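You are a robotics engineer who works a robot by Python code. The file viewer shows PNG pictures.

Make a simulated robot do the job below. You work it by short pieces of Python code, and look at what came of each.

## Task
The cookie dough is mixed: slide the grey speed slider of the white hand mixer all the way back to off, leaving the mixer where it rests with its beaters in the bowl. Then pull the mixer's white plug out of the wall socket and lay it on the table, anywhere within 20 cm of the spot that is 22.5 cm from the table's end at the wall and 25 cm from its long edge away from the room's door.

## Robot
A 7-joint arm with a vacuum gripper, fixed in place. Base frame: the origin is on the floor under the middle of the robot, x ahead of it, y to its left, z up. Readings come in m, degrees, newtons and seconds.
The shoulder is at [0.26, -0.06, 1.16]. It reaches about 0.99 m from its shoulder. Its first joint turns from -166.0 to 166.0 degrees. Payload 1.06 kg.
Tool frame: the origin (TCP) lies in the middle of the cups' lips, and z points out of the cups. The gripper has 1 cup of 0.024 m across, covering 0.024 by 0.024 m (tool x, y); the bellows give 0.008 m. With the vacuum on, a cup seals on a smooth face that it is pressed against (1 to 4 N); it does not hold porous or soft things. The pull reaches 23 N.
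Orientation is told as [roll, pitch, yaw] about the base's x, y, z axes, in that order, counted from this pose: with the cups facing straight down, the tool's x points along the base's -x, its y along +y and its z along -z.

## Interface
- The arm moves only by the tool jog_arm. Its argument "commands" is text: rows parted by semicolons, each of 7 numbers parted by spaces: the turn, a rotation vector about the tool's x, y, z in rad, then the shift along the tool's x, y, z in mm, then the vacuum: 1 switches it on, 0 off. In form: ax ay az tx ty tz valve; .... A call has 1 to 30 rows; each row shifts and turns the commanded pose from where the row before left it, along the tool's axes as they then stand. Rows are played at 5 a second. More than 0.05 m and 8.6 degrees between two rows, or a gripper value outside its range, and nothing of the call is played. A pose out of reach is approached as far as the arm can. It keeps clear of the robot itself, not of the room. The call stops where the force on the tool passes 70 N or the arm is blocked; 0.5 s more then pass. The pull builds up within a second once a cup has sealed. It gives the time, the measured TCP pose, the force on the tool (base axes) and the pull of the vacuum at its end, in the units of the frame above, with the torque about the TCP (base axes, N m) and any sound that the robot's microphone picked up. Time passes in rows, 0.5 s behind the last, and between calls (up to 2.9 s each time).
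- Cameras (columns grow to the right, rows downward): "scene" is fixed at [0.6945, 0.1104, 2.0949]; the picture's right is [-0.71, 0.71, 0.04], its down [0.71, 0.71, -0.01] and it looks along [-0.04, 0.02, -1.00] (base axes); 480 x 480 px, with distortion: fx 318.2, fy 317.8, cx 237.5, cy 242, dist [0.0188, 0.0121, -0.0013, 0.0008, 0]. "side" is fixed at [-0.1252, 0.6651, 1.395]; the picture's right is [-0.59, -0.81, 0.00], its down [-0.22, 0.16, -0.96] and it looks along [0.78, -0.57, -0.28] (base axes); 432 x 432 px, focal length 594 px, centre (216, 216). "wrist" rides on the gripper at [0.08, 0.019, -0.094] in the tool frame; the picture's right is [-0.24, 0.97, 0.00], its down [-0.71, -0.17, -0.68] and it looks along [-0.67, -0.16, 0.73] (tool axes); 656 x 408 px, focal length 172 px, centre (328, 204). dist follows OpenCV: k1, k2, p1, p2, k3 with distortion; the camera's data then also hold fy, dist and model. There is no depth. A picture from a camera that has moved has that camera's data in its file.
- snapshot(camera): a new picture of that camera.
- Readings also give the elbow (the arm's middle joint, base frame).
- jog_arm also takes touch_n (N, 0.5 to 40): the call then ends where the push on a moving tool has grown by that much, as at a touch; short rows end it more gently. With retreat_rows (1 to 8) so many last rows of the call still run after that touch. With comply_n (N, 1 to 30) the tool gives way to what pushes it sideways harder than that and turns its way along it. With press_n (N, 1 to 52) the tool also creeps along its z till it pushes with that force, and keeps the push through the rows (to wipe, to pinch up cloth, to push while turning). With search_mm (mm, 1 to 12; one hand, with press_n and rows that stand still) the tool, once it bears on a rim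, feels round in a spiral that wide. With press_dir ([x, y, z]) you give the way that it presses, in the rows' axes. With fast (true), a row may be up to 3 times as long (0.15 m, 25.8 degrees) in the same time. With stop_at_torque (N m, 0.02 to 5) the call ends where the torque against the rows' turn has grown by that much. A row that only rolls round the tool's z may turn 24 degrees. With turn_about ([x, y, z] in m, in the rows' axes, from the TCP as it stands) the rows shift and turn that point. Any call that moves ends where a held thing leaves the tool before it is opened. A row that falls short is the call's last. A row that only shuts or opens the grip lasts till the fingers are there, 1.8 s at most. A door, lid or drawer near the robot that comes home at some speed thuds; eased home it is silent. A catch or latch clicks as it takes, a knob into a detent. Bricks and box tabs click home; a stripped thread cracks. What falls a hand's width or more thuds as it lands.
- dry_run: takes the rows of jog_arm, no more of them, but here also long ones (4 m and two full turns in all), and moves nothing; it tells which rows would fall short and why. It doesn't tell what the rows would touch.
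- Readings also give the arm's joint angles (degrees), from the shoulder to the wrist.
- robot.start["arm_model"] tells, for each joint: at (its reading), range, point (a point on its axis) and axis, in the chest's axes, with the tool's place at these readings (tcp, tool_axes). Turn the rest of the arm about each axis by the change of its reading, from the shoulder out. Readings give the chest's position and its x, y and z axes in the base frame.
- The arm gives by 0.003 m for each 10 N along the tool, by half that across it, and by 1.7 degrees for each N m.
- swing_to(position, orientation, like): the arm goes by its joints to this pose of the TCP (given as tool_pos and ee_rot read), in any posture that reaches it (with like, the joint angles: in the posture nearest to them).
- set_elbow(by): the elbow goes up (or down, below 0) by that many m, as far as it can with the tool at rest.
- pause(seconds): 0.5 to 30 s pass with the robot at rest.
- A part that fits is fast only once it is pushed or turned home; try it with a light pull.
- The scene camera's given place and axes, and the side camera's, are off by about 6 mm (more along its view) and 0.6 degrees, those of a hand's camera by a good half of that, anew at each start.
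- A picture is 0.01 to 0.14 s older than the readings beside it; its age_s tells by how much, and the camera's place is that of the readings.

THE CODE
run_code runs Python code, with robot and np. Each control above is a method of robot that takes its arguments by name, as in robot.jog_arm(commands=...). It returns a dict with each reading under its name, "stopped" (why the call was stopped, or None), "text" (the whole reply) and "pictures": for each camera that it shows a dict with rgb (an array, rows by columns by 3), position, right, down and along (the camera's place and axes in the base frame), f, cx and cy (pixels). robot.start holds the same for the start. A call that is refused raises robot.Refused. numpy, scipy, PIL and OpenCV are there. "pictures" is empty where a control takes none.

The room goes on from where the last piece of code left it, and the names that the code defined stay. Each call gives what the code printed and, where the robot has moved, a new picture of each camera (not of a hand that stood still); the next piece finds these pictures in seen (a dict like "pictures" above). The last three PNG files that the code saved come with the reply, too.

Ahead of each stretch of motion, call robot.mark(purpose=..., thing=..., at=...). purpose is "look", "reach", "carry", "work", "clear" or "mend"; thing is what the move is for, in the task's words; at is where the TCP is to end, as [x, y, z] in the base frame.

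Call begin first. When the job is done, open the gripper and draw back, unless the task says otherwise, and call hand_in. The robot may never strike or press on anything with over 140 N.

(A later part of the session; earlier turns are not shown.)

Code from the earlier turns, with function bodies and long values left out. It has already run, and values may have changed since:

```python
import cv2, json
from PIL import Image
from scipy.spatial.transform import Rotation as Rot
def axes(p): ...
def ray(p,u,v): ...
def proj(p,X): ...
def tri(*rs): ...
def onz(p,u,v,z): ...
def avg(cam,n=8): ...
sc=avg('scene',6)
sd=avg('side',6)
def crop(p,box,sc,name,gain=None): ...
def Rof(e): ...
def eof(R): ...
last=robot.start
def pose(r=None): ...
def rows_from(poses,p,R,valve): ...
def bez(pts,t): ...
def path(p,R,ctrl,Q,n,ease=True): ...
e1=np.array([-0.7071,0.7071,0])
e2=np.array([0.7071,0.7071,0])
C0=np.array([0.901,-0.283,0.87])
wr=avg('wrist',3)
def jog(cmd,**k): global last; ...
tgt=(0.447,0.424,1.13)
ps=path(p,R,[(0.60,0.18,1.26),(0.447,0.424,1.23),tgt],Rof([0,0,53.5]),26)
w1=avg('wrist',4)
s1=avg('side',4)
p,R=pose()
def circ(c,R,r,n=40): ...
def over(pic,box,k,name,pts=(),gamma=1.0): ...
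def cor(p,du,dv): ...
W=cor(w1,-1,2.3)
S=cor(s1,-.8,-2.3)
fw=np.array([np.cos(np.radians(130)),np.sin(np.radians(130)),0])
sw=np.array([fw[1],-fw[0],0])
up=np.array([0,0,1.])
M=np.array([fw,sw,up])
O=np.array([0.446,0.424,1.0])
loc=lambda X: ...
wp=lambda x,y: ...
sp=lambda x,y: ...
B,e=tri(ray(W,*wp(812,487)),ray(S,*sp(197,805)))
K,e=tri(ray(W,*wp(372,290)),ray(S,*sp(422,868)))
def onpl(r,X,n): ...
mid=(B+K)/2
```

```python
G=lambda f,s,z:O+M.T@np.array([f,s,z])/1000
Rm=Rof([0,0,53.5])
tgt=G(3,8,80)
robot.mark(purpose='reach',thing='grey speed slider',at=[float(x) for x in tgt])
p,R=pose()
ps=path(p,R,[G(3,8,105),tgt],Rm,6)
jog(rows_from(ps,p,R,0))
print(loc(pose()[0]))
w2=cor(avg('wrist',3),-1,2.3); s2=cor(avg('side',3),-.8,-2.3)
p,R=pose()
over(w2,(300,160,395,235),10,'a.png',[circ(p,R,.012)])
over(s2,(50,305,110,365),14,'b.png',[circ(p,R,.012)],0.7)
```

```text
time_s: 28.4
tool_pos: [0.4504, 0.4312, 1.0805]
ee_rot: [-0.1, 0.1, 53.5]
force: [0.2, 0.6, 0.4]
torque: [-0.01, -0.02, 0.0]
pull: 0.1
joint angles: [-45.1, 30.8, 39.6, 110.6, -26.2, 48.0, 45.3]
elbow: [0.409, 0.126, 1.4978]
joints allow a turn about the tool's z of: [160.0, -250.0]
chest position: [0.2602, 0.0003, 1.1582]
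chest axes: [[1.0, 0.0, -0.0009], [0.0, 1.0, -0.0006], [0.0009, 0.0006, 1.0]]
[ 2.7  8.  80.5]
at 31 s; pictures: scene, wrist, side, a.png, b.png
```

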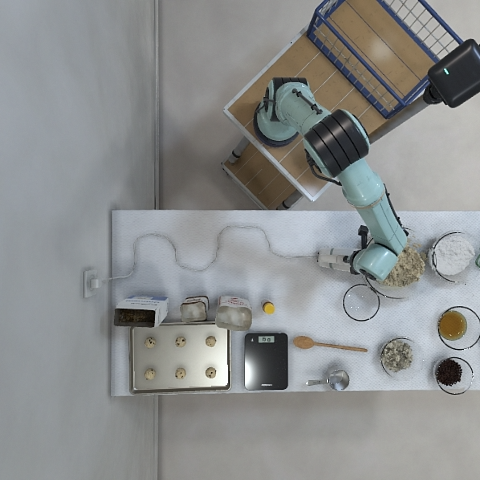

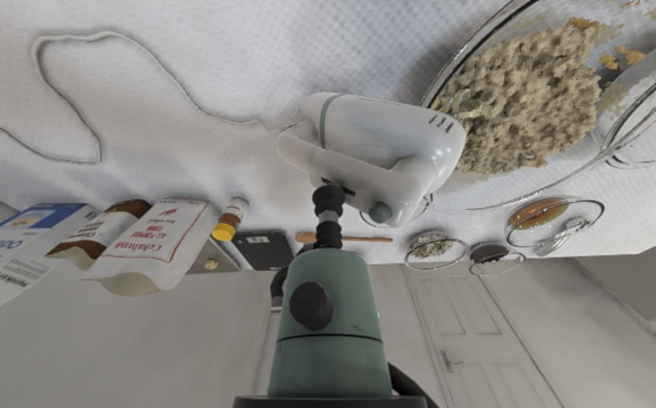

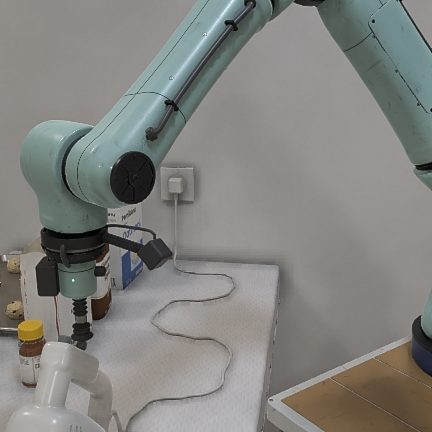

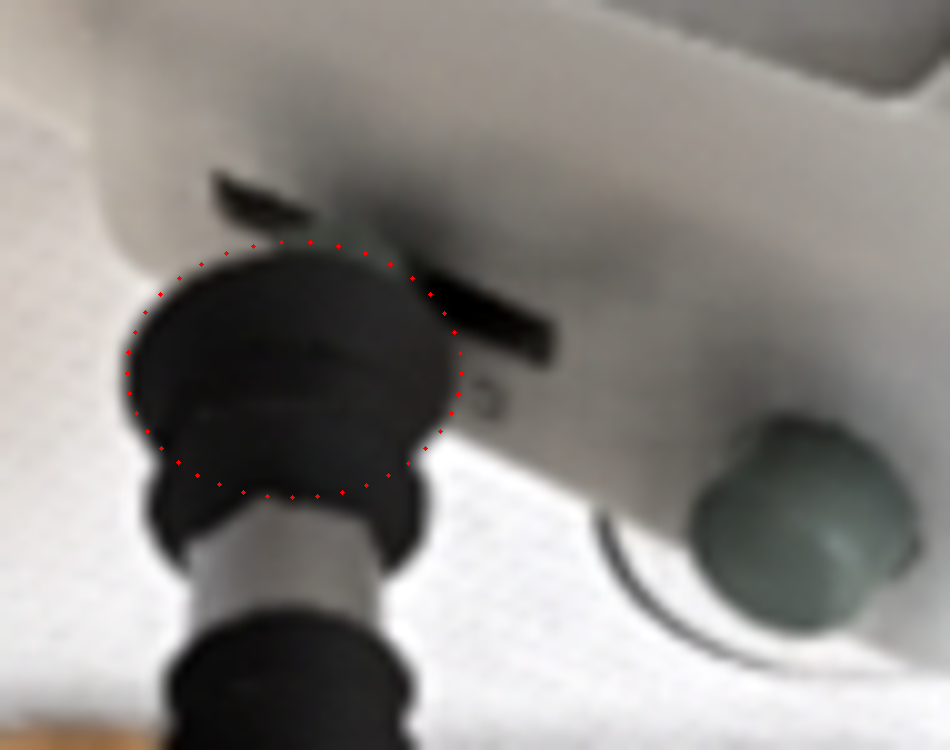

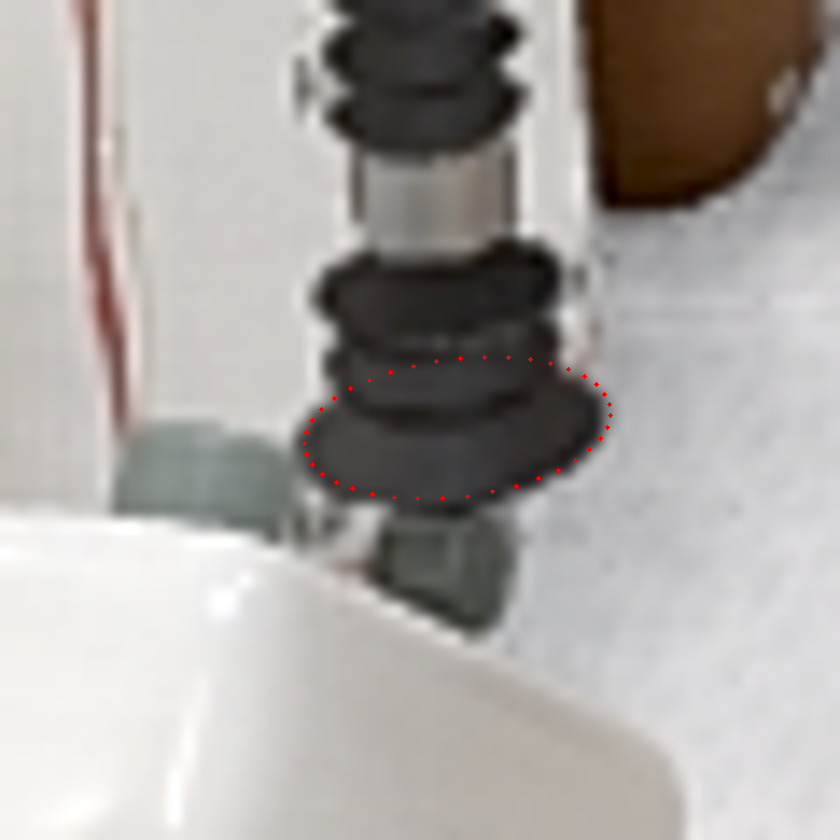

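```python
for nm,a,b in [('rear',(263,186),(215,190)),('front',(604,315),(553,348))]:
    X,e=tri(ray(W,*wp(*a)),ray(w2,300+b[0]/10-.5,160+b[1]/10-.5)); print(nm,loc(X),e)
tgt=G(2,8,67)
robot.mark(purpose='reach',thing='grey speed slider',at=[float(x) for x in G(2,8,70)])
p,R=pose()
ps=path(p,R,[tgt],R,9,ease=False)
jog(rows_from(ps,p,R,0),touch_n=1.5)
print(loc(pose()[0]),M@np.array(last['force']))
def look():
    global w2,s2
    w2=cor(last['pictures']['wrist'],-1,2.3); s2=cor(last['pictures']['side'],-.8,-2.3)
    p,R=pose()
    over(w2,(300,160,395,235),10,'a.png',[circ(p,R,.012)])
    over(s2,(40,310,120,380),12,'b.png',[circ(p,R,.012)],0.7)
print(last['pictures'].keys())
look()
```

```text
rear [-3.3  4.8 61.3] [0.00013217562685407253, 0.00013217562685408784]
front [21.8  6.  79.4] [0.0005974527978532138, 0.0005974527978530903]
time_s: 34.2
tool_pos: [0.4518, 0.4315, 1.0681]
ee_rot: [-0.1, 0.1, 53.5]
force: [-0.4, 0.3, 0.5]
torque: [0.01, 0.02, 0.01]
pull: 0.1
joint angles: [-45.7, 31.7, 38.7, 111.3, -27.1, 46.3, 46.0]
elbow: [0.4134, 0.1315, 1.4934]
joints allow a turn about the tool's z of: [160.0, -250.0]
chest position: [0.2602, 0.0003, 1.1582]
chest axes: [[1.0, 0.0, -0.0009], [0.0, 1.0, -0.0006], [0.0009, 0.0006, 1.0]]
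stopped in row 9: the force on the tool changed by as much as was asked; the commanded pose now lies on the row's line, as far along as the tool got
[ 2.   9.3 68.1] [ 0.4869 -0.1136  0.5   ]
dict_keys([])
Traceback (most recent call last):
  File "code9", line 17, in <module>
    look()
    ~~~~^^
  File "code9", line 12, in look
    w2=cor(last['pictures']['wrist'],-1,2.3); s2=cor(last['pictures']['side'],-.8,-2.3)
           ~~~~~~~~~~~~~~~~^^^^^^^^^
KeyError: 'wrist'
at 34 s; pictures: scene, wrist, side
```

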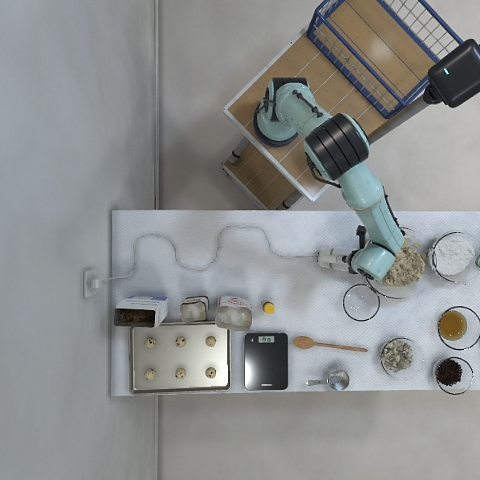

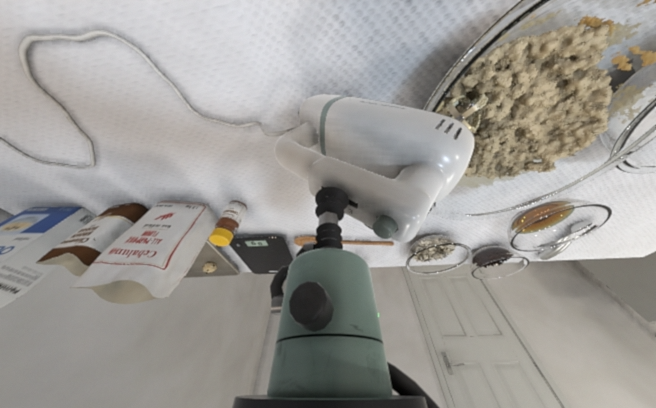

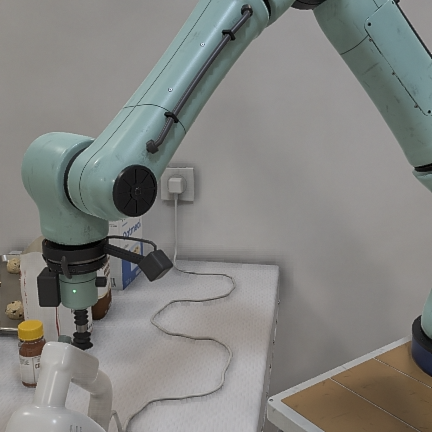

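```python
def look(n=2):
    global w2,s2
    w2=cor(avg('wrist',n),-1,2.3); s2=cor(avg('side',n),-.8,-2.3)
    p,R=pose()
    over(w2,(300,160,395,235),10,'a.png',[circ(p,R,.012)],0.7)
    over(s2,(50,315,110,365),16,'b.png',[circ(p,R,.012)],0.7)
look()
print(robot.pause(seconds=1)['text'])
a=[robot.snapshot(camera='wrist')['pictures']['wrist']['rgb'][70:140,430:510] for i in range(3)]
Image.fromarray(np.hstack(a)).resize((240*5,70*5),Image.BICUBIC).save('c.png')
```

```text
time_s: 40.8
tool_pos: [0.4518, 0.4315, 1.0681]
ee_rot: [-0.1, 0.1, 53.5]
force: [0.6, 0.4, 1.3]
mean force: [0.57, 0.11, 1.1]
torque: [0.0, -0.03, 0.0]
pull: 0.1
joint angles: [-45.7, 31.7, 38.7, 111.3, -27.1, 46.3, 46.0]
elbow: [0.4134, 0.1315, 1.4934]
chest position: [0.2602, 0.0003, 1.1582]
chest axes: [[1.0, 0.0, -0.0009], [0.0, 1.0, -0.0006], [0.0009, 0.0006, 1.0]]
at 42 s; pictures: scene, wrist, side, a.png, b.png, c.png
```

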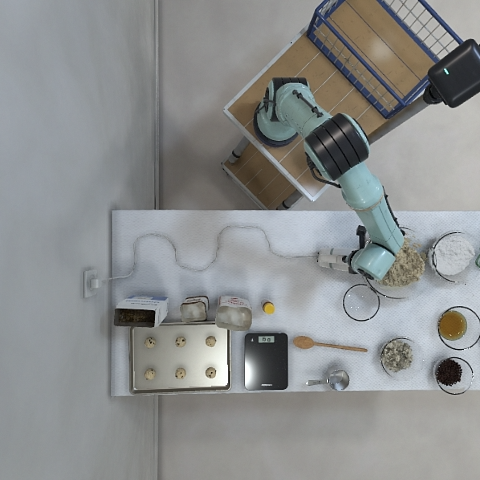

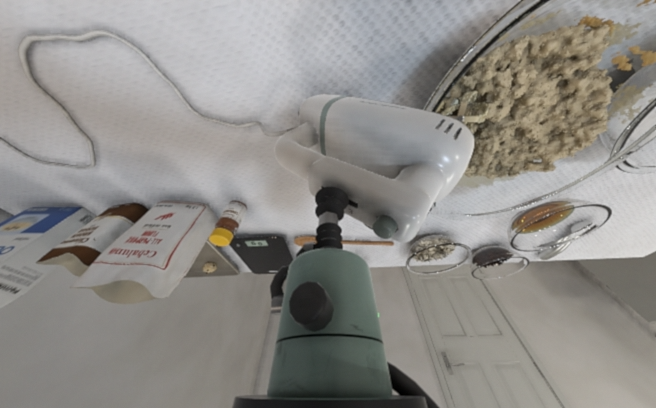

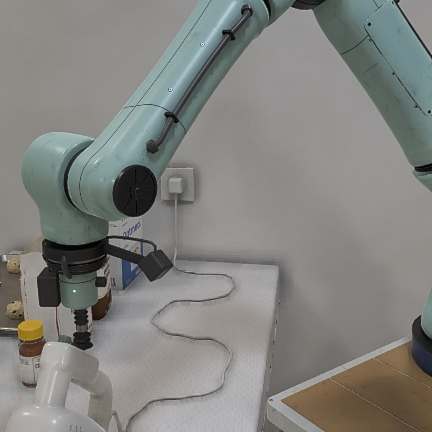

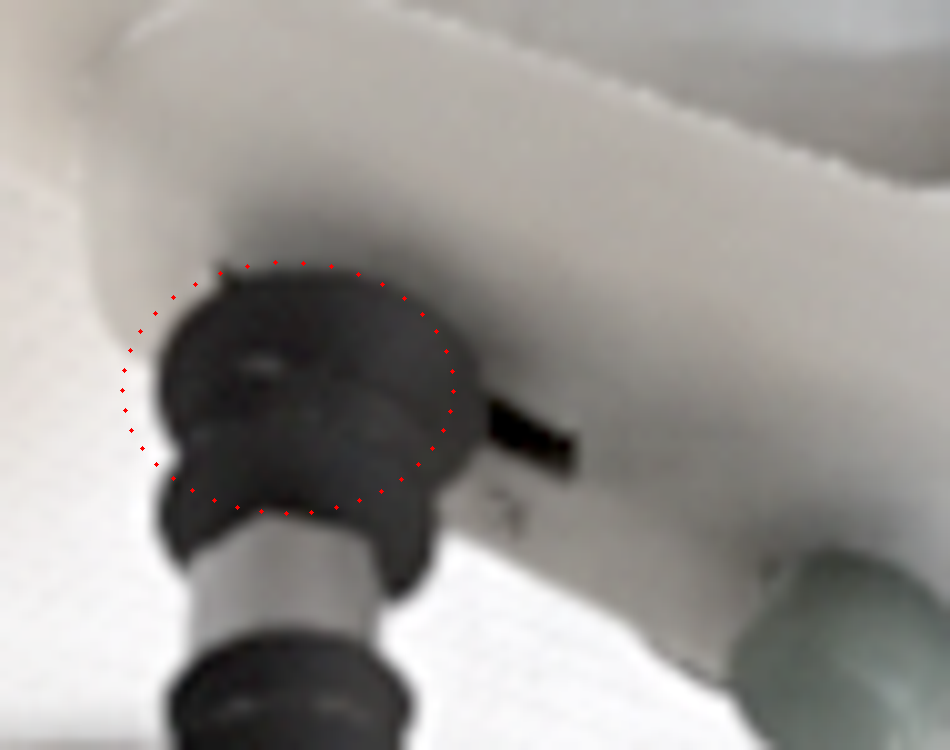

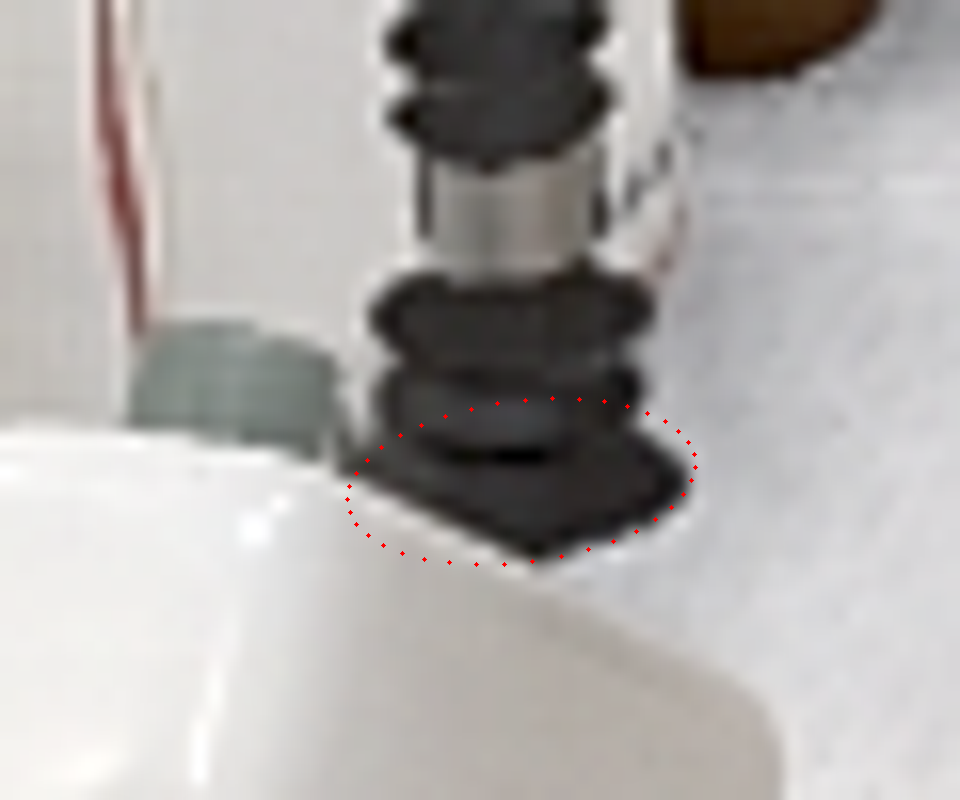

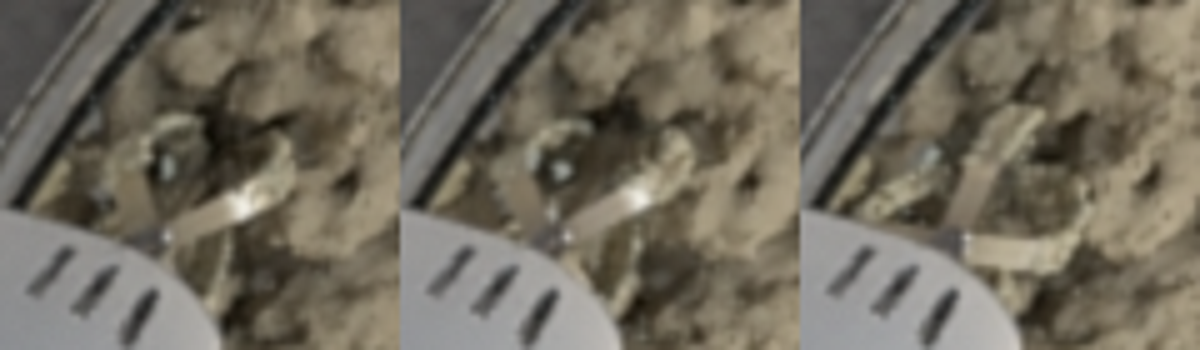

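```python
trk=-fw*np.cos(np.radians(38))-up*np.sin(np.radians(38))
p,R=pose()
tgt=p+trk*0.012-sw*0.0015
robot.mark(purpose='work',thing='grey speed slider',at=[float(x) for x in tgt])
jog(rows_from(path(p,R,[tgt],R,10,ease=False),p,R,0),touch_n=3.5)
print(loc(pose()[0]),M@np.array(last['force']))
def beat():
    a=[robot.snapshot(camera='wrist')['pictures']['wrist']['rgb'][70:140,430:510] for i in range(3)]
    Image.fromarray(np.hstack(a)).resize((240*5,70*5),Image.BICUBIC).save('c.png')
look(1); beat()
r=robot.pause(seconds=0.6); print(M@np.array(r['mean force']))
```

```text
time_s: 45.1
tool_pos: [0.456, 0.424, 1.062]
ee_rot: [-0.1, 0.1, 53.5]
force: [-0.1, 1.3, 0.2]
torque: [-0.01, -0.01, 0.01]
pull: 0.1
joint angles: [-45.2, 31.6, 38.2, 112.7, -27.4, 45.0, 45.7]
elbow: [0.4136, 0.1302, 1.4979]
joints allow a turn about the tool's z of: [160.0, -250.0]
chest position: [0.2602, 0.0003, 1.1582]
chest axes: [[1.0, 0.0, -0.0009], [0.0, 1.0, -0.0006], [0.0009, 0.0006, 1.0]]
[-6.4  7.7 62. ] [1.0601 0.759  0.2   ]
[0.8272 0.3677 0.64  ]
at 46 s; pictures: scene, wrist, side, a.png, b.png, c.png
```

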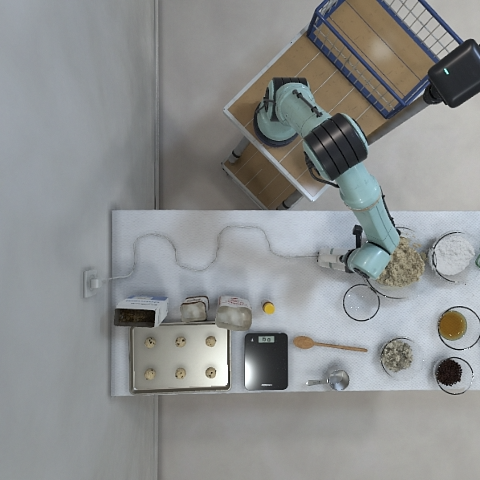

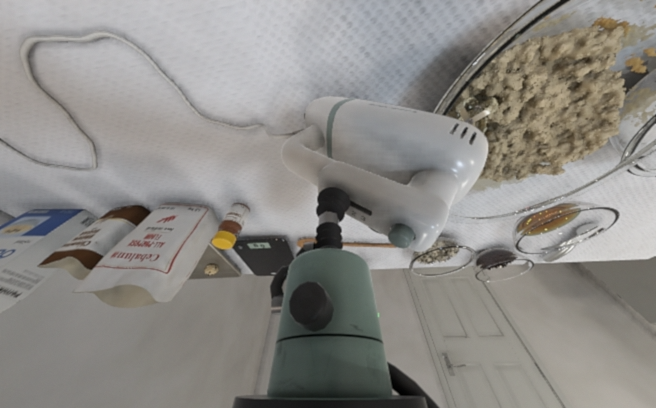

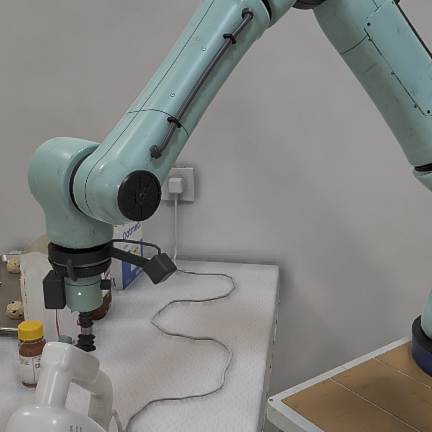

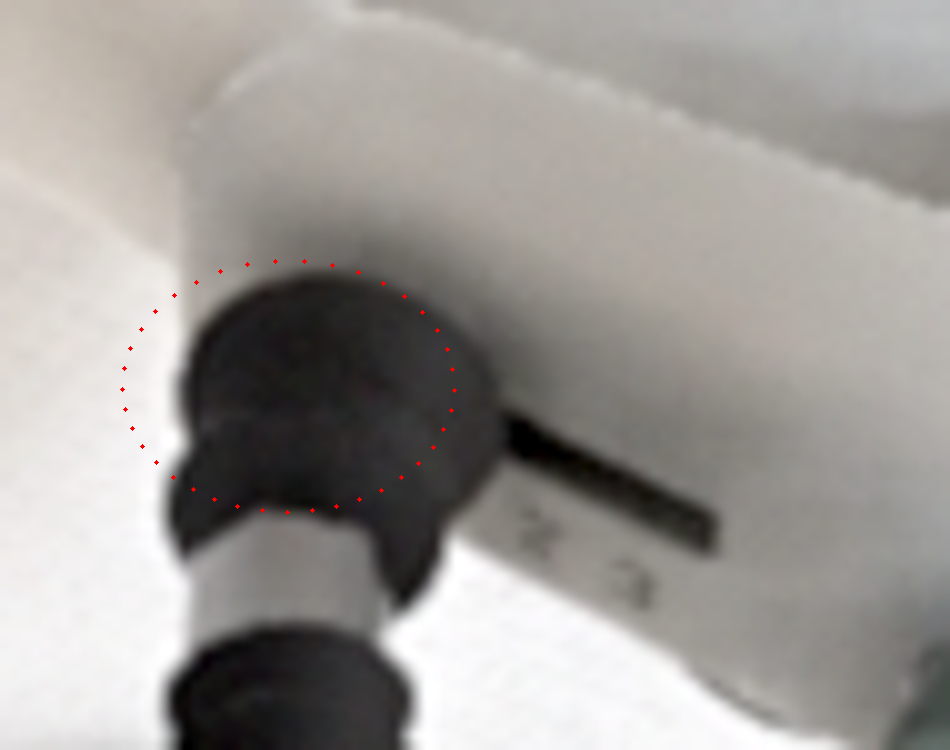

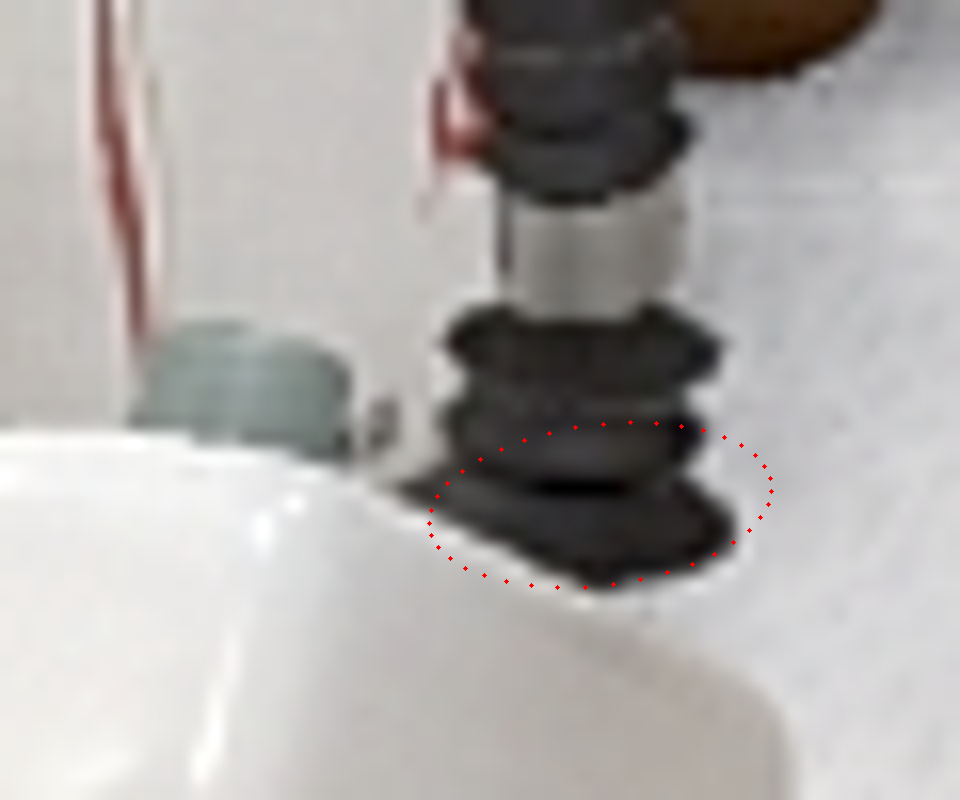

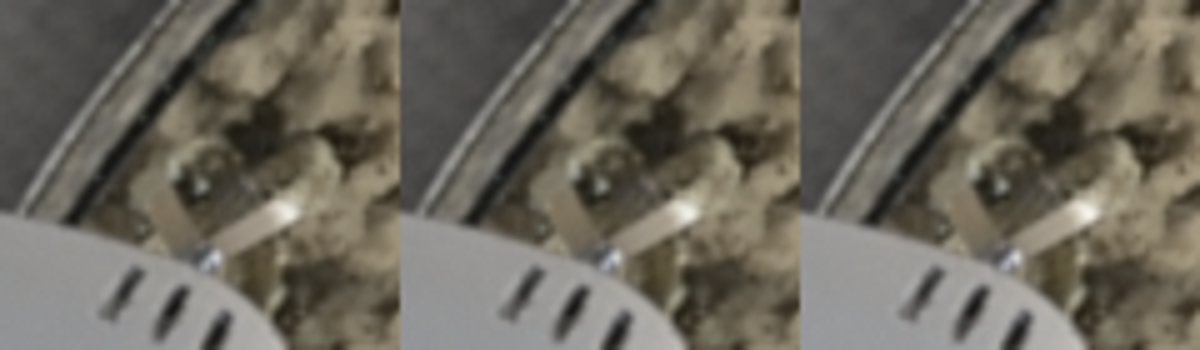

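```python
p,R=pose()
tgt=p+trk*0.004-up*0.0008
robot.mark(purpose='work',thing='grey speed slider',at=[float(x) for x in tgt])
jog(rows_from(path(p,R,[tgt],R,5,ease=False),p,R,0),touch_n=2.0)
print(loc(pose()[0]),M@np.array(last['force']))
look(1); beat()
r=robot.pause(seconds=0.6); print(M@np.array(r['mean force']))
```

```text
time_s: 48.2
tool_pos: [0.4575, 0.422, 1.0574]
ee_rot: [-0.1, 0.1, 53.5]
force: [-0.5, 1.2, 2.2]
torque: [-0.01, -0.01, -0.04]
pull: 0.2
joint angles: [-45.1, 31.7, 37.9, 113.1, -27.6, 44.5, 45.6]
elbow: [0.417, 0.1306, 1.4944]
joints allow a turn about the tool's z of: [160.0, -250.0]
chest position: [0.2601, 0.0003, 1.1582]
chest axes: [[1.0, 0.0, -0.0009], [0.0, 1.0, -0.0006], [0.0009, 0.0006, 1.0]]
stopped in row 5: the force on the tool changed by as much as was asked; the commanded pose now lies on the row's line, as far along as the tool got
[-8.9  7.5 57.4] [1.2406 0.3883 2.2   ]
[1.0299 0.2506 1.25  ]
at 52 s; pictures: scene, wrist, side, a.png, b.png, c.png
```

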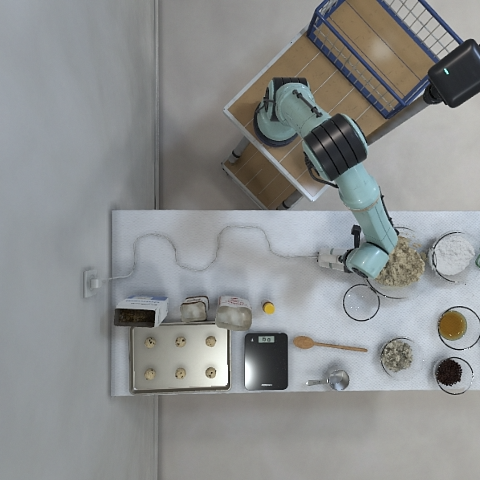

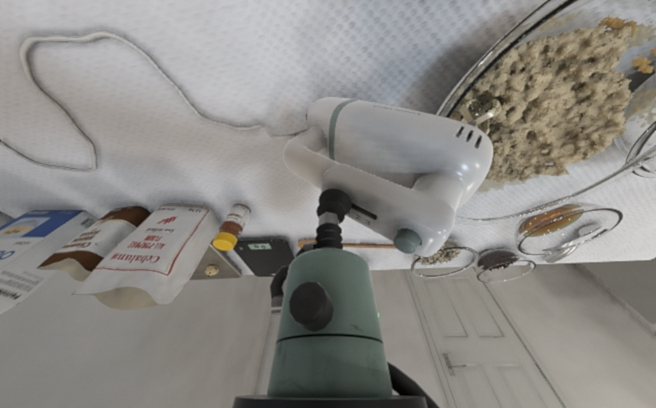

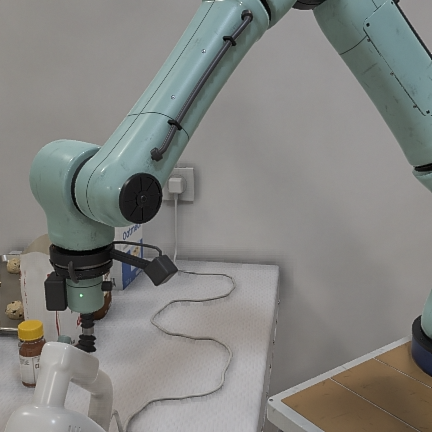

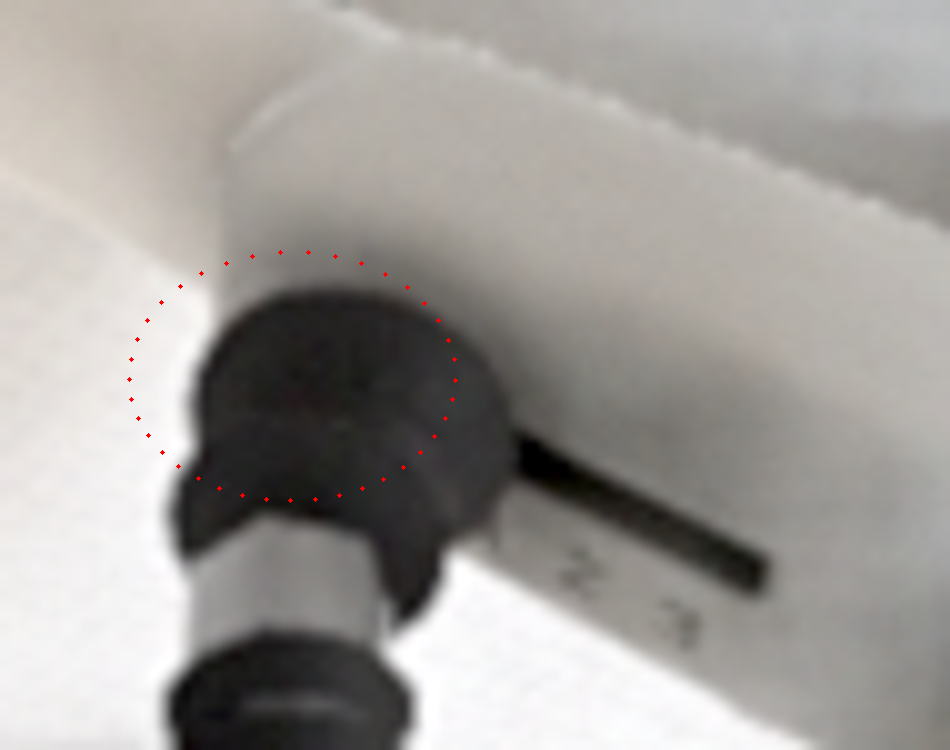

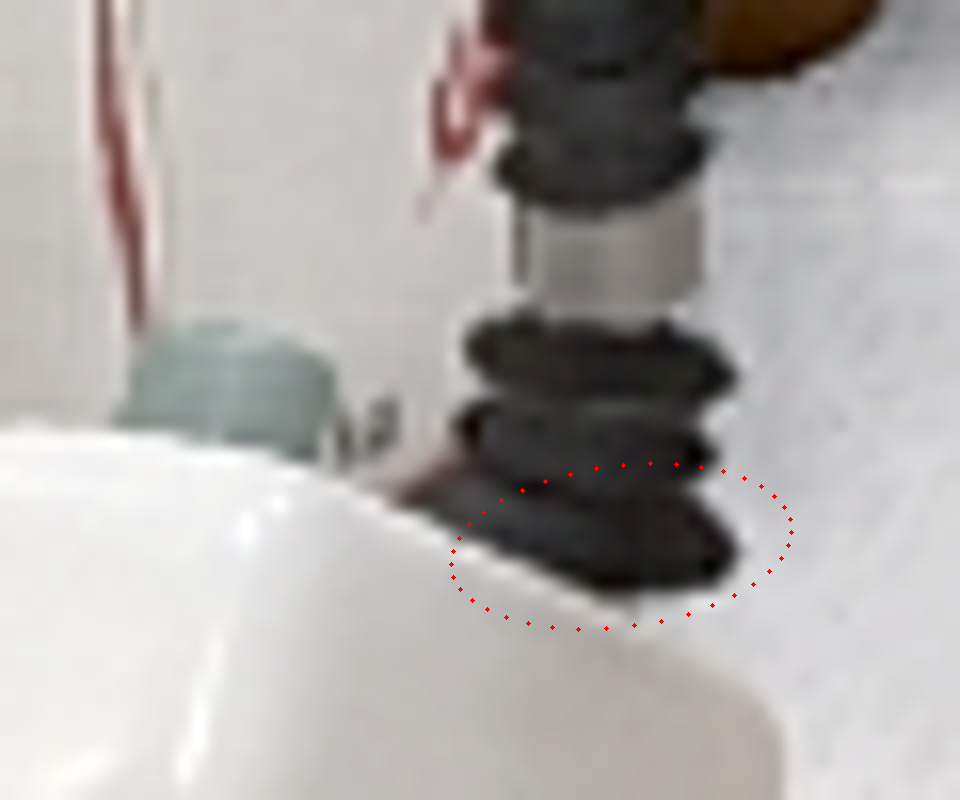

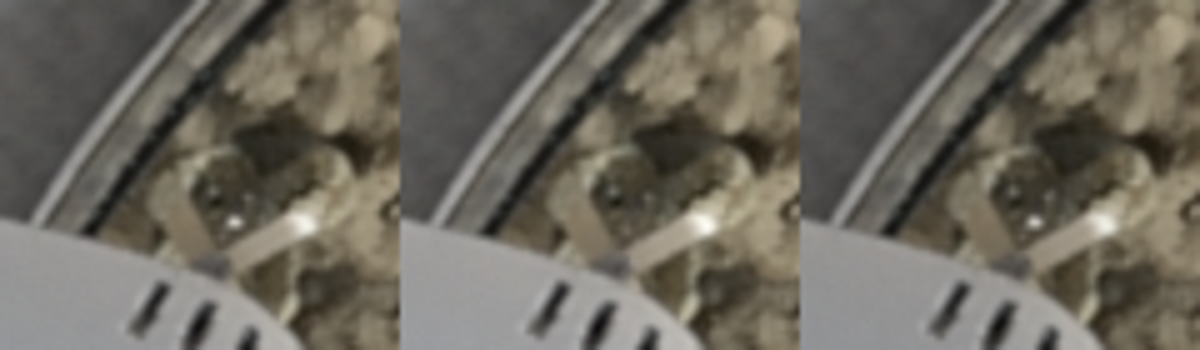

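```python
p,R=pose()
tgt=G(-18,5,110)
robot.mark(purpose='clear',thing='grey speed slider',at=[float(x) for x in tgt])
jog(rows_from(path(p,R,[p+up*0.025,tgt],R,6),p,R,0))
print(loc(pose()[0]),M@np.array(last['force']))
w3=cor(avg('wrist',4),-1,2.3); s3=cor(avg('side',4),-.8,-2.3)
over(w3,(320,150,415,225),11,'a.png')
over(s3,(50,315,110,365),16,'b.png')
```

```text
time_s: 53.6
tool_pos: [0.4616, 0.4109, 1.1103]
ee_rot: [-0.1, 0.1, 53.5]
force: [0.0, 0.3, -1.0]
torque: [-0.03, -0.05, 0.0]
pull: 0.1
joint angles: [-41.8, 26.6, 41.0, 111.3, -22.6, 50.3, 41.1]
elbow: [0.3987, 0.1008, 1.5164]
joints allow a turn about the tool's z of: [160.0, -250.0]
chest position: [0.2602, 0.0002, 1.1582]
chest axes: [[1.0, 0.0, -0.0009], [0.0, 1.0, -0.0005], [0.0009, 0.0005, 1.0]]
[-20.1   3.5 110.3] [ 0.2298  0.1928 -1.    ]
at 54 s; pictures: scene, wrist, side, a.png, b.png
```

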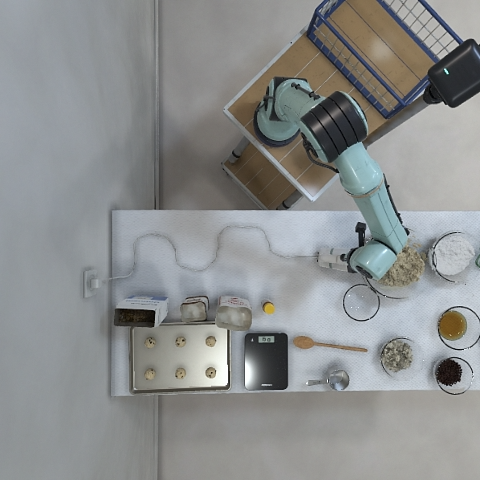

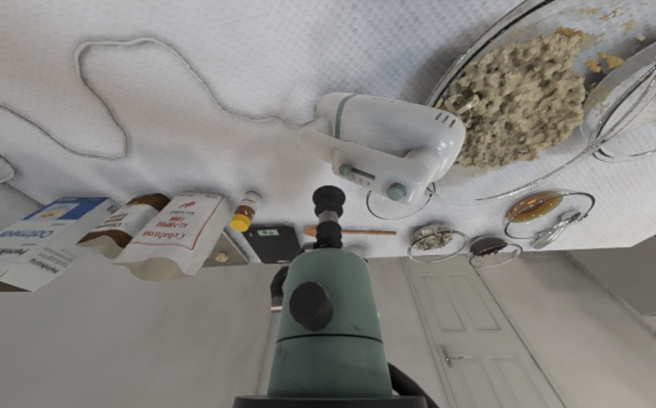

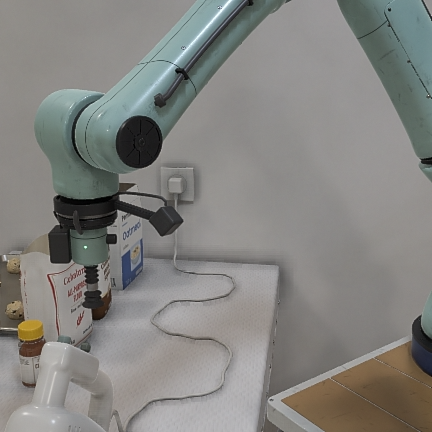

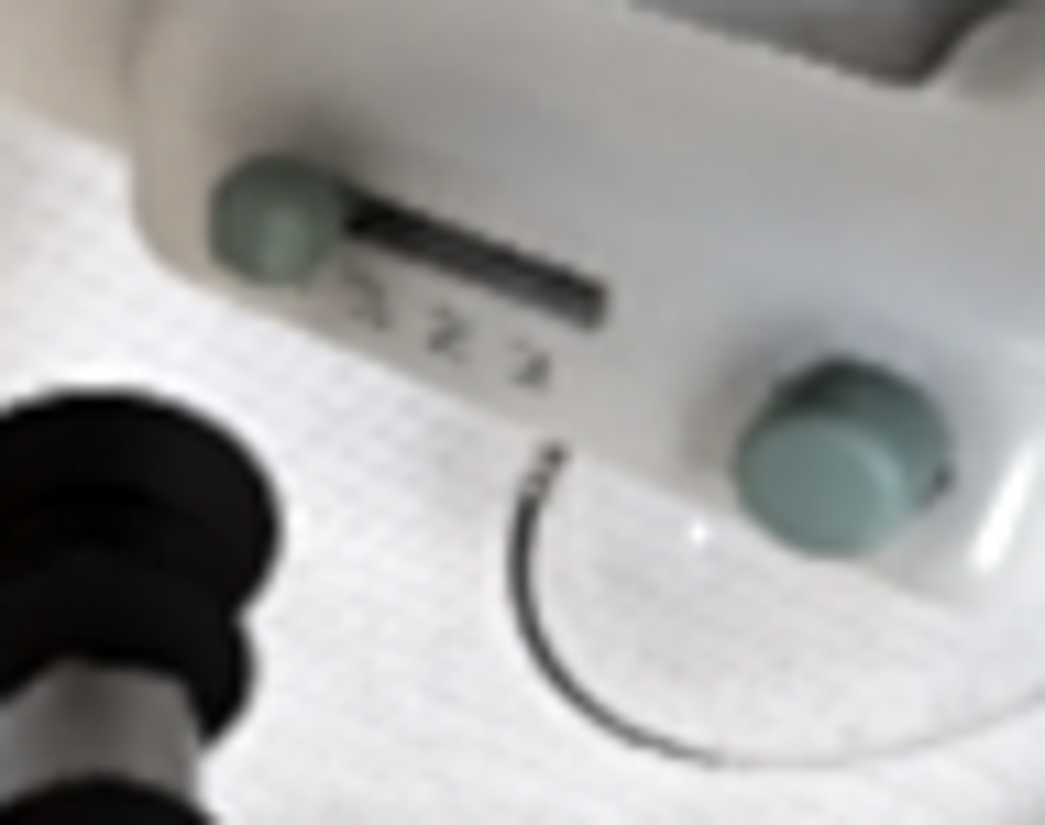

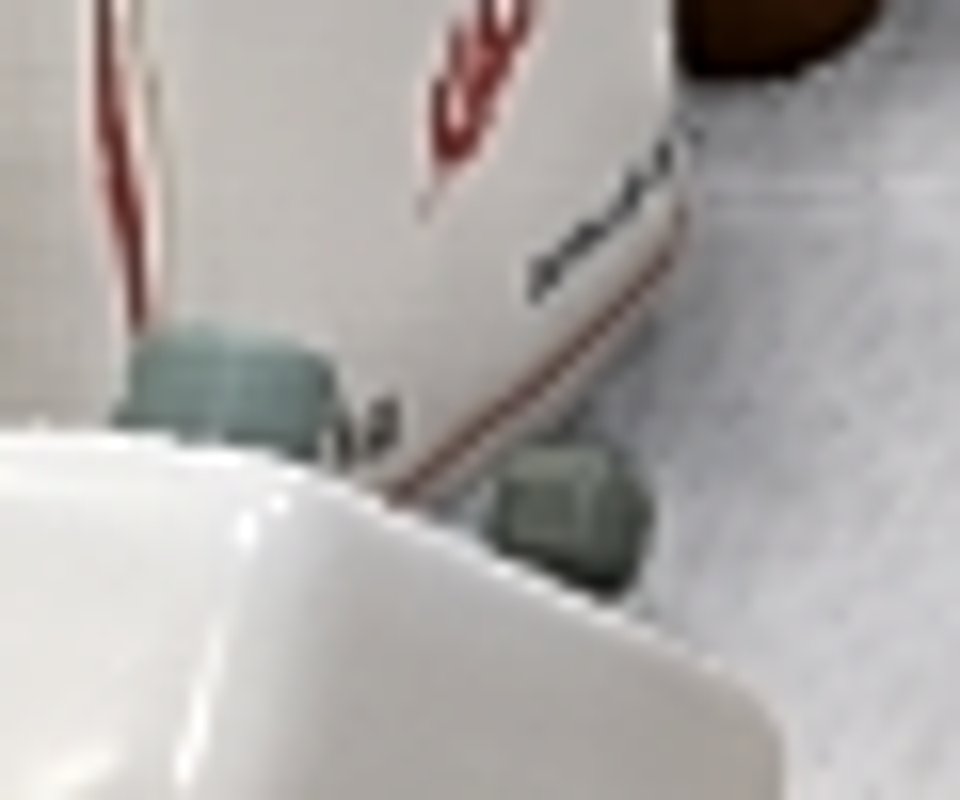

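```python
print('px per 8mm',proj(s3,K+trk*0.008)-proj(s3,K))
for nm,xy in dict(l1=(367,303),l2=(447,335),l3=(530,366),kn=(272,228),front=(603,310)).items():
    print(nm,loc(onpl(ray(w3,320+xy[0]/11-.5,150+xy[1]/11-.5),G(0,7 if nm[0]!='l' else 16,0),sw)))
print('before',loc(onpl(ray(W,*wp(378,285)),G(0,7,0),sw)))
T=np.array([e1,e2,up]); tl=lambda X:(T@(X-C0)*1000).round(1); TG=lambda a,b,c:C0+T.T@np.array([a,b,c])/1000
d=np.array([358.6,260.8])-proj(sc,G(35,8,96))[0]; print('scene offset',d)
SC=cor(sc,*d); SD=cor(sd,-.5,-2.2)
for nm,a,b in [('plug face',(98.7,282.6),(174.3,186.4)),('plate top near',(85.8,271),(192.7,167.7)),('plate top far',(85.5,297),(160.5,166.8)),('corner',(111.5,210),(279,265)),('cap',(268.5,308),(29.9,324.6)),
  ('oat top wall near',(114.5,308.5),(136,183)),('oat top near',(155.5,310),(117,197))]:
    X,e=tri(ray(SC,*a),ray(SD,*b)); print(nm,X,tl(X),np.round(e,4))
over(SD,(152,158,204,212),18,'a.png')
over(SC,(70,195,290,345),5,'b.png')
over(wr,(340,200,460,330),8,'c.png')
```

```text
px per 8mm [[2.7743 1.3164]]
l1 [ 5.3 16.  62.5]
l2 [11.7 16.  67.5]
l3 [18.1 16.  72.1]
kn [-3.9  7.  64.8]
front [21.6  7.  77.1]
before [ 5.8  7.  73. ]
scene offset [-1.1549 -2.173 ]
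plug face [ 1.0625 -0.0772  1.0635] [ 31.3 259.8 193.5] [0.0014 0.0014]
plate top near [ 1.0491 -0.1218  1.1063] [  9.2 218.7 236.3] [0.0011 0.0011]
plate top far [ 1.1057 -0.0659  1.1059] [  8.8 298.2 235.9] [0.0017 0.0017]
corner [ 0.9041 -0.2776  0.8647] [ 1.6  6.  -5.3] [0.0011 0.0011]
cap [0.7453 0.3939 0.9627] [588.7 368.5  92.7] [0.0041 0.0041]
oat top wall near [1.079  0.0178 1.0817] [ 86.9 338.6 211.7] [0.0013 0.0013]
oat top near [0.9942 0.111  1.0795] [212.7 344.5 209.5] [0.0007 0.0007]
at 54 s; pictures: a.png, b.png, c.png
```

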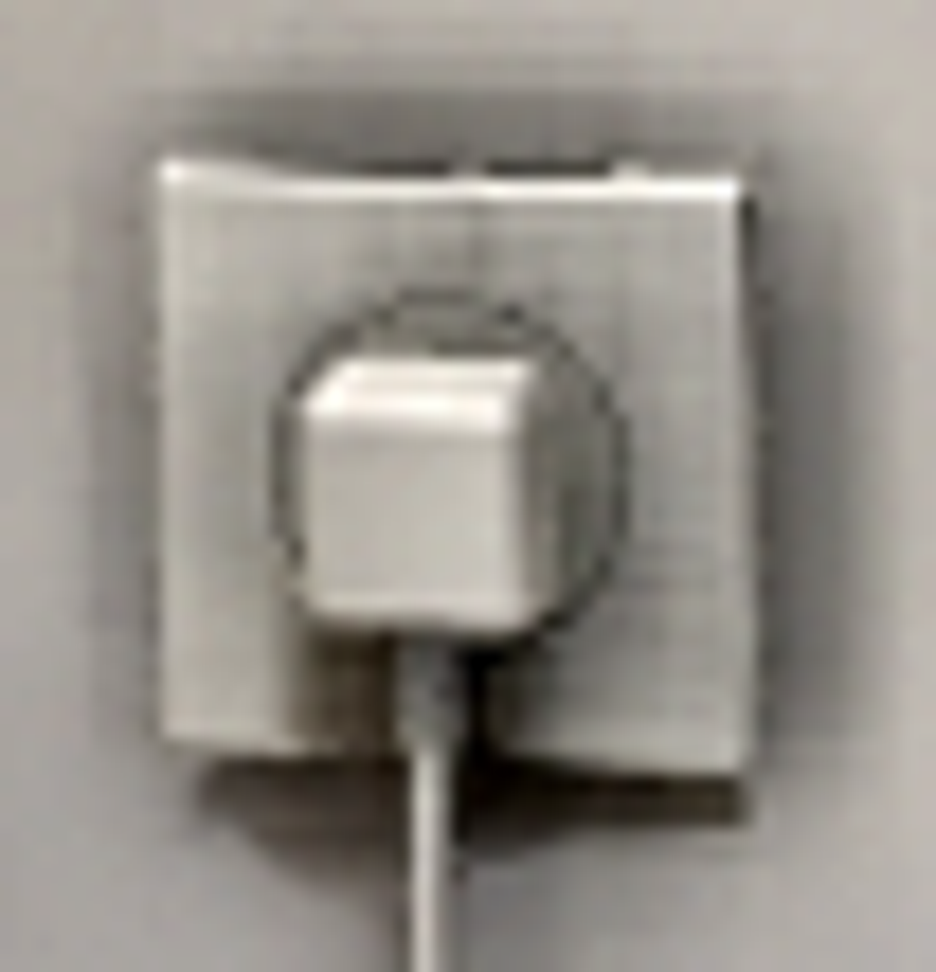

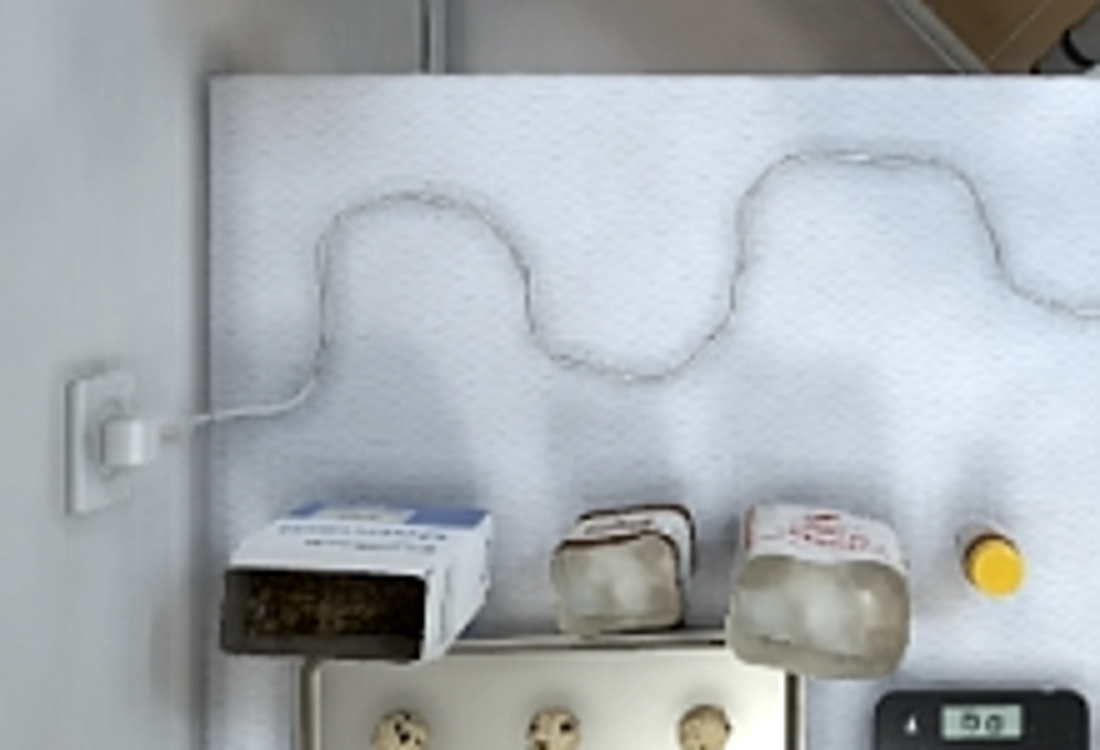

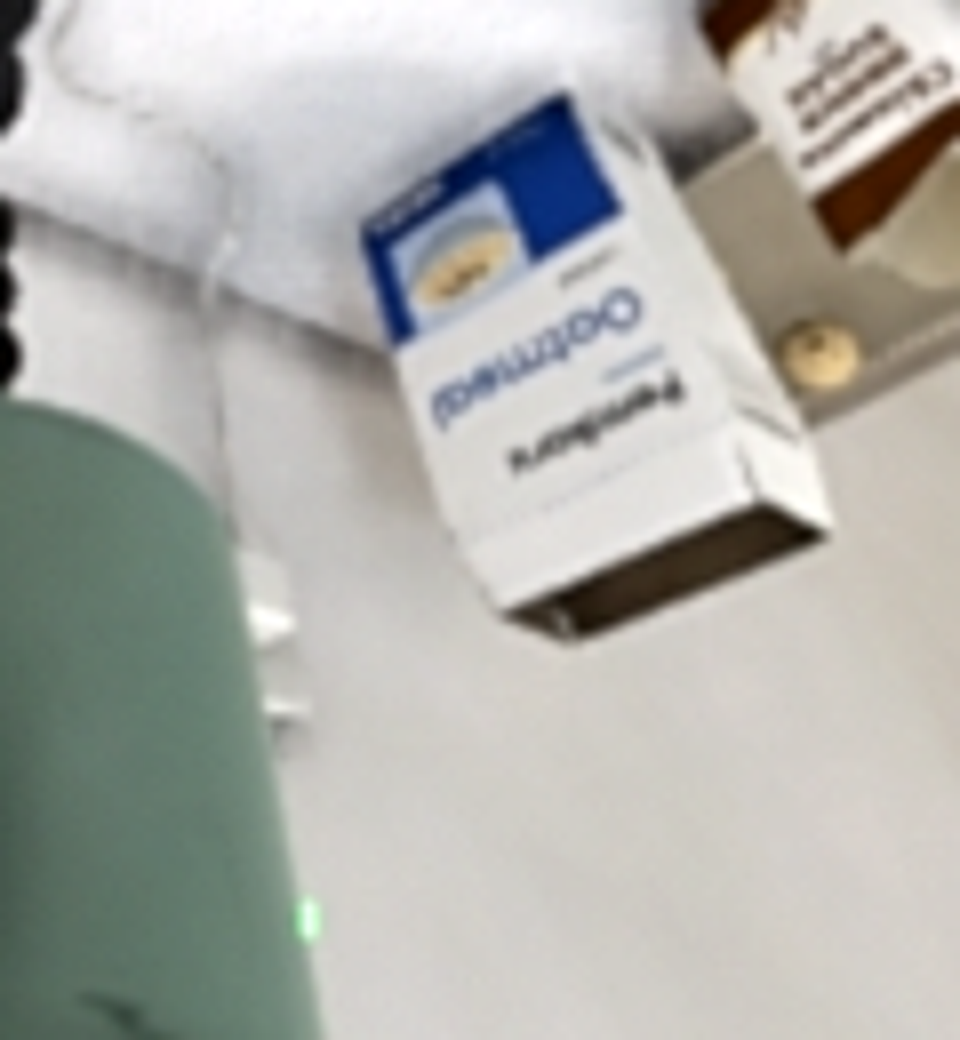

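```python
am=robot.start['arm_model']
def fk(q,rd=None):
    rd=rd or last
    Rc=np.array(rd['chest axes']).T; pc=np.array(rd['chest position'])
    Rr=np.eye(3); t=np.zeros(3); pts=[];ax=[]
    for i in range(7):
        a=np.array(am['axis'][i]);a/=np.linalg.norm(a);c=np.array(am['point'][i])
        pts.append(Rr@c+t);ax.append(Rr@a)
        Q=Rot.from_rotvec(a*np.radians(q[i]-am['at'][i])).as_matrix()
        t=Rr@(c-Q@c)+t; Rr=Rr@Q
    return pc+Rc@(Rr@np.array(am['tcp'])+t),Rc@Rr@np.array(am['tool_axes']).T,np.array(pts)@Rc.T+pc,np.array(ax)@Rc.T
def ik(q,p,R):
    q=np.array(q,float)
    for i in range(40):
        x,Q,pts,ax=fk(q); e=np.r_[p-x,Rot.from_matrix(R@Q.T).as_rotvec()]
        J=np.vstack([np.cross(ax,x-pts).T,ax.T]); q+=np.degrees(J.T@np.linalg.solve(J@J.T+1e-4*np.eye(6),e))*0.7
    return q
print(fk(last['joint angles'])[0],last['tool_pos'])
cd=np.array([0.9719,0.2357,0])
def Rzc(z,c):
    z=z/np.linalg.norm(z); c=c-z*(c@z); c/=np.linalg.norm(c)
    A=np.array([c,np.cross(z,c),z]).T; k=cd/np.linalg.norm(cd); Bm=np.array([k,np.cross([0,0,1],k),[0,0,1]]).T
    return A@Bm.T
Rp=Rzc(-e1,-e2); print(eof(Rp))
p,R=pose(); print(tl(p))
pre=TG(95,260,194)
ps=path(p,R,[TG(650,180,290),TG(300,230,230),pre],Rp,28)
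print('max step',max(np.linalg.norm(a[0]-b[0]) for a,b in zip(ps,ps[1:])))
q=last['joint angles']
for i,(x,Q) in enumerate(ps+[(TG(31,260,194),Rp)]):
    q=ik(q,x,Q); _,_,pts,ax=fk(q)
    if i%3==0 or i>26: print(i,q.round(0),'tcp',tl(x),'wrist',tl(pts[5]),'ax6',(T@ax[5]).round(2),'elbow',tl(pts[3]))
cmd=rows_from(ps,p,R,0); print(robot.dry_run(commands=cmd)['text'])
_,_,pts,ax=fk(robot.start['joint angles'],robot.start)
Rw=np.array([[1,0,0],[0,0,1],[0,1,0]]).T
over(SC,(160,50,280,170),8,'a.png',[circ(pts[5]-ax[5]*0.045,Rw,.043),circ(pts[5]+ax[5]*0.11,Rw,.03),pts[5][None]])
```

```text
[0.4594 0.4116 1.1104] [0.4616, 0.4109, 1.1103]
[-90.      13.6319  45.    ]
[801.4 180.  240.3]
max step 0.04515454219852242
0 [-42.  27.  41. 111. -23.  51.  41.] tcp [799.9 180.  240.8] wrist [801.3 180.3 438.8] ax6 [ 0.65 -0.76 -0.  ] elbow [624.9 -82.5 645. ]
3 [-41.  26.  40. 112. -25.  54.  41.] tcp [777.5 180.3 246.9] wrist [793.2 181.2 444.3] ax6 [ 0.65 -0.76 -0.05] elbow [624.3 -88.3 648.4]
6 [-41.  24.  36. 113. -30.  58.  40.] tcp [723.2 183.  255.5] wrist [768.6 185.  448.2] ax6 [ 0.64 -0.75 -0.14] elbow [620.5 -96.7 653.2]
9 [-39.  23.  30. 116. -40.  62.  38.] tcp [632.9 190.4 259.2] wrist [718.3 193.5 437.8] ax6 [ 0.6  -0.75 -0.28] elbow [610.5 -98.8 654.5]
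12 [-35.  26.  21. 119. -56.  63.  39.] tcp [512.3 203.4 253.3] wrist [639.7 207.2 404.9] ax6 [ 0.5  -0.76 -0.4 ] elbow [590.6 -84.  645.5]
15 [-31.  32.  10. 119. -77.  63.  43.] tcp [379.6 220.1 239. ] wrist [541.9 223.6 352.4] ax6 [ 0.34 -0.82 -0.46] elbow [558.  -49.5 618.9]
18 [-27.  41.   0. 112. -96.  64.  49.] tcp [258.3 236.5 221.5] wrist [443.1 239.2 292.5] ax6 [ 0.18 -0.88 -0.44] elbow [517.   -8.7 573.7]
21 [ -23.   50.   -7.  103. -107.   65.   53.] tcp [166.8 249.6 206.5] wrist [361.9 250.9 240.1] ax6 [ 0.08 -0.91 -0.4 ] elbow [480.   21.8 521.8]
24 [ -21.   57.  -11.   95. -112.   67.   55.] tcp [112.6 257.4 197.1] wrist [310.4 257.8 205.8] ax6 [ 0.02 -0.93 -0.37] elbow [456.   37.6 481.3]
27 [ -20.   59.  -12.   92. -114.   68.   55.] tcp [ 95. 260. 194.] wrist [293. 260. 194.] ax6 [-0.   -0.93 -0.36] elbow [447.7  42.1 466.2]
28 [ -16.   63.  -13.   83. -116.   62.   52.] tcp [ 31. 260. 194.] wrist [229. 260. 194.] ax6 [-0.   -0.91 -0.41] elbow [415.   36.8 441.1]
every row is in reach
at 54 s; pictures: scene, wrist, side, a.png
```

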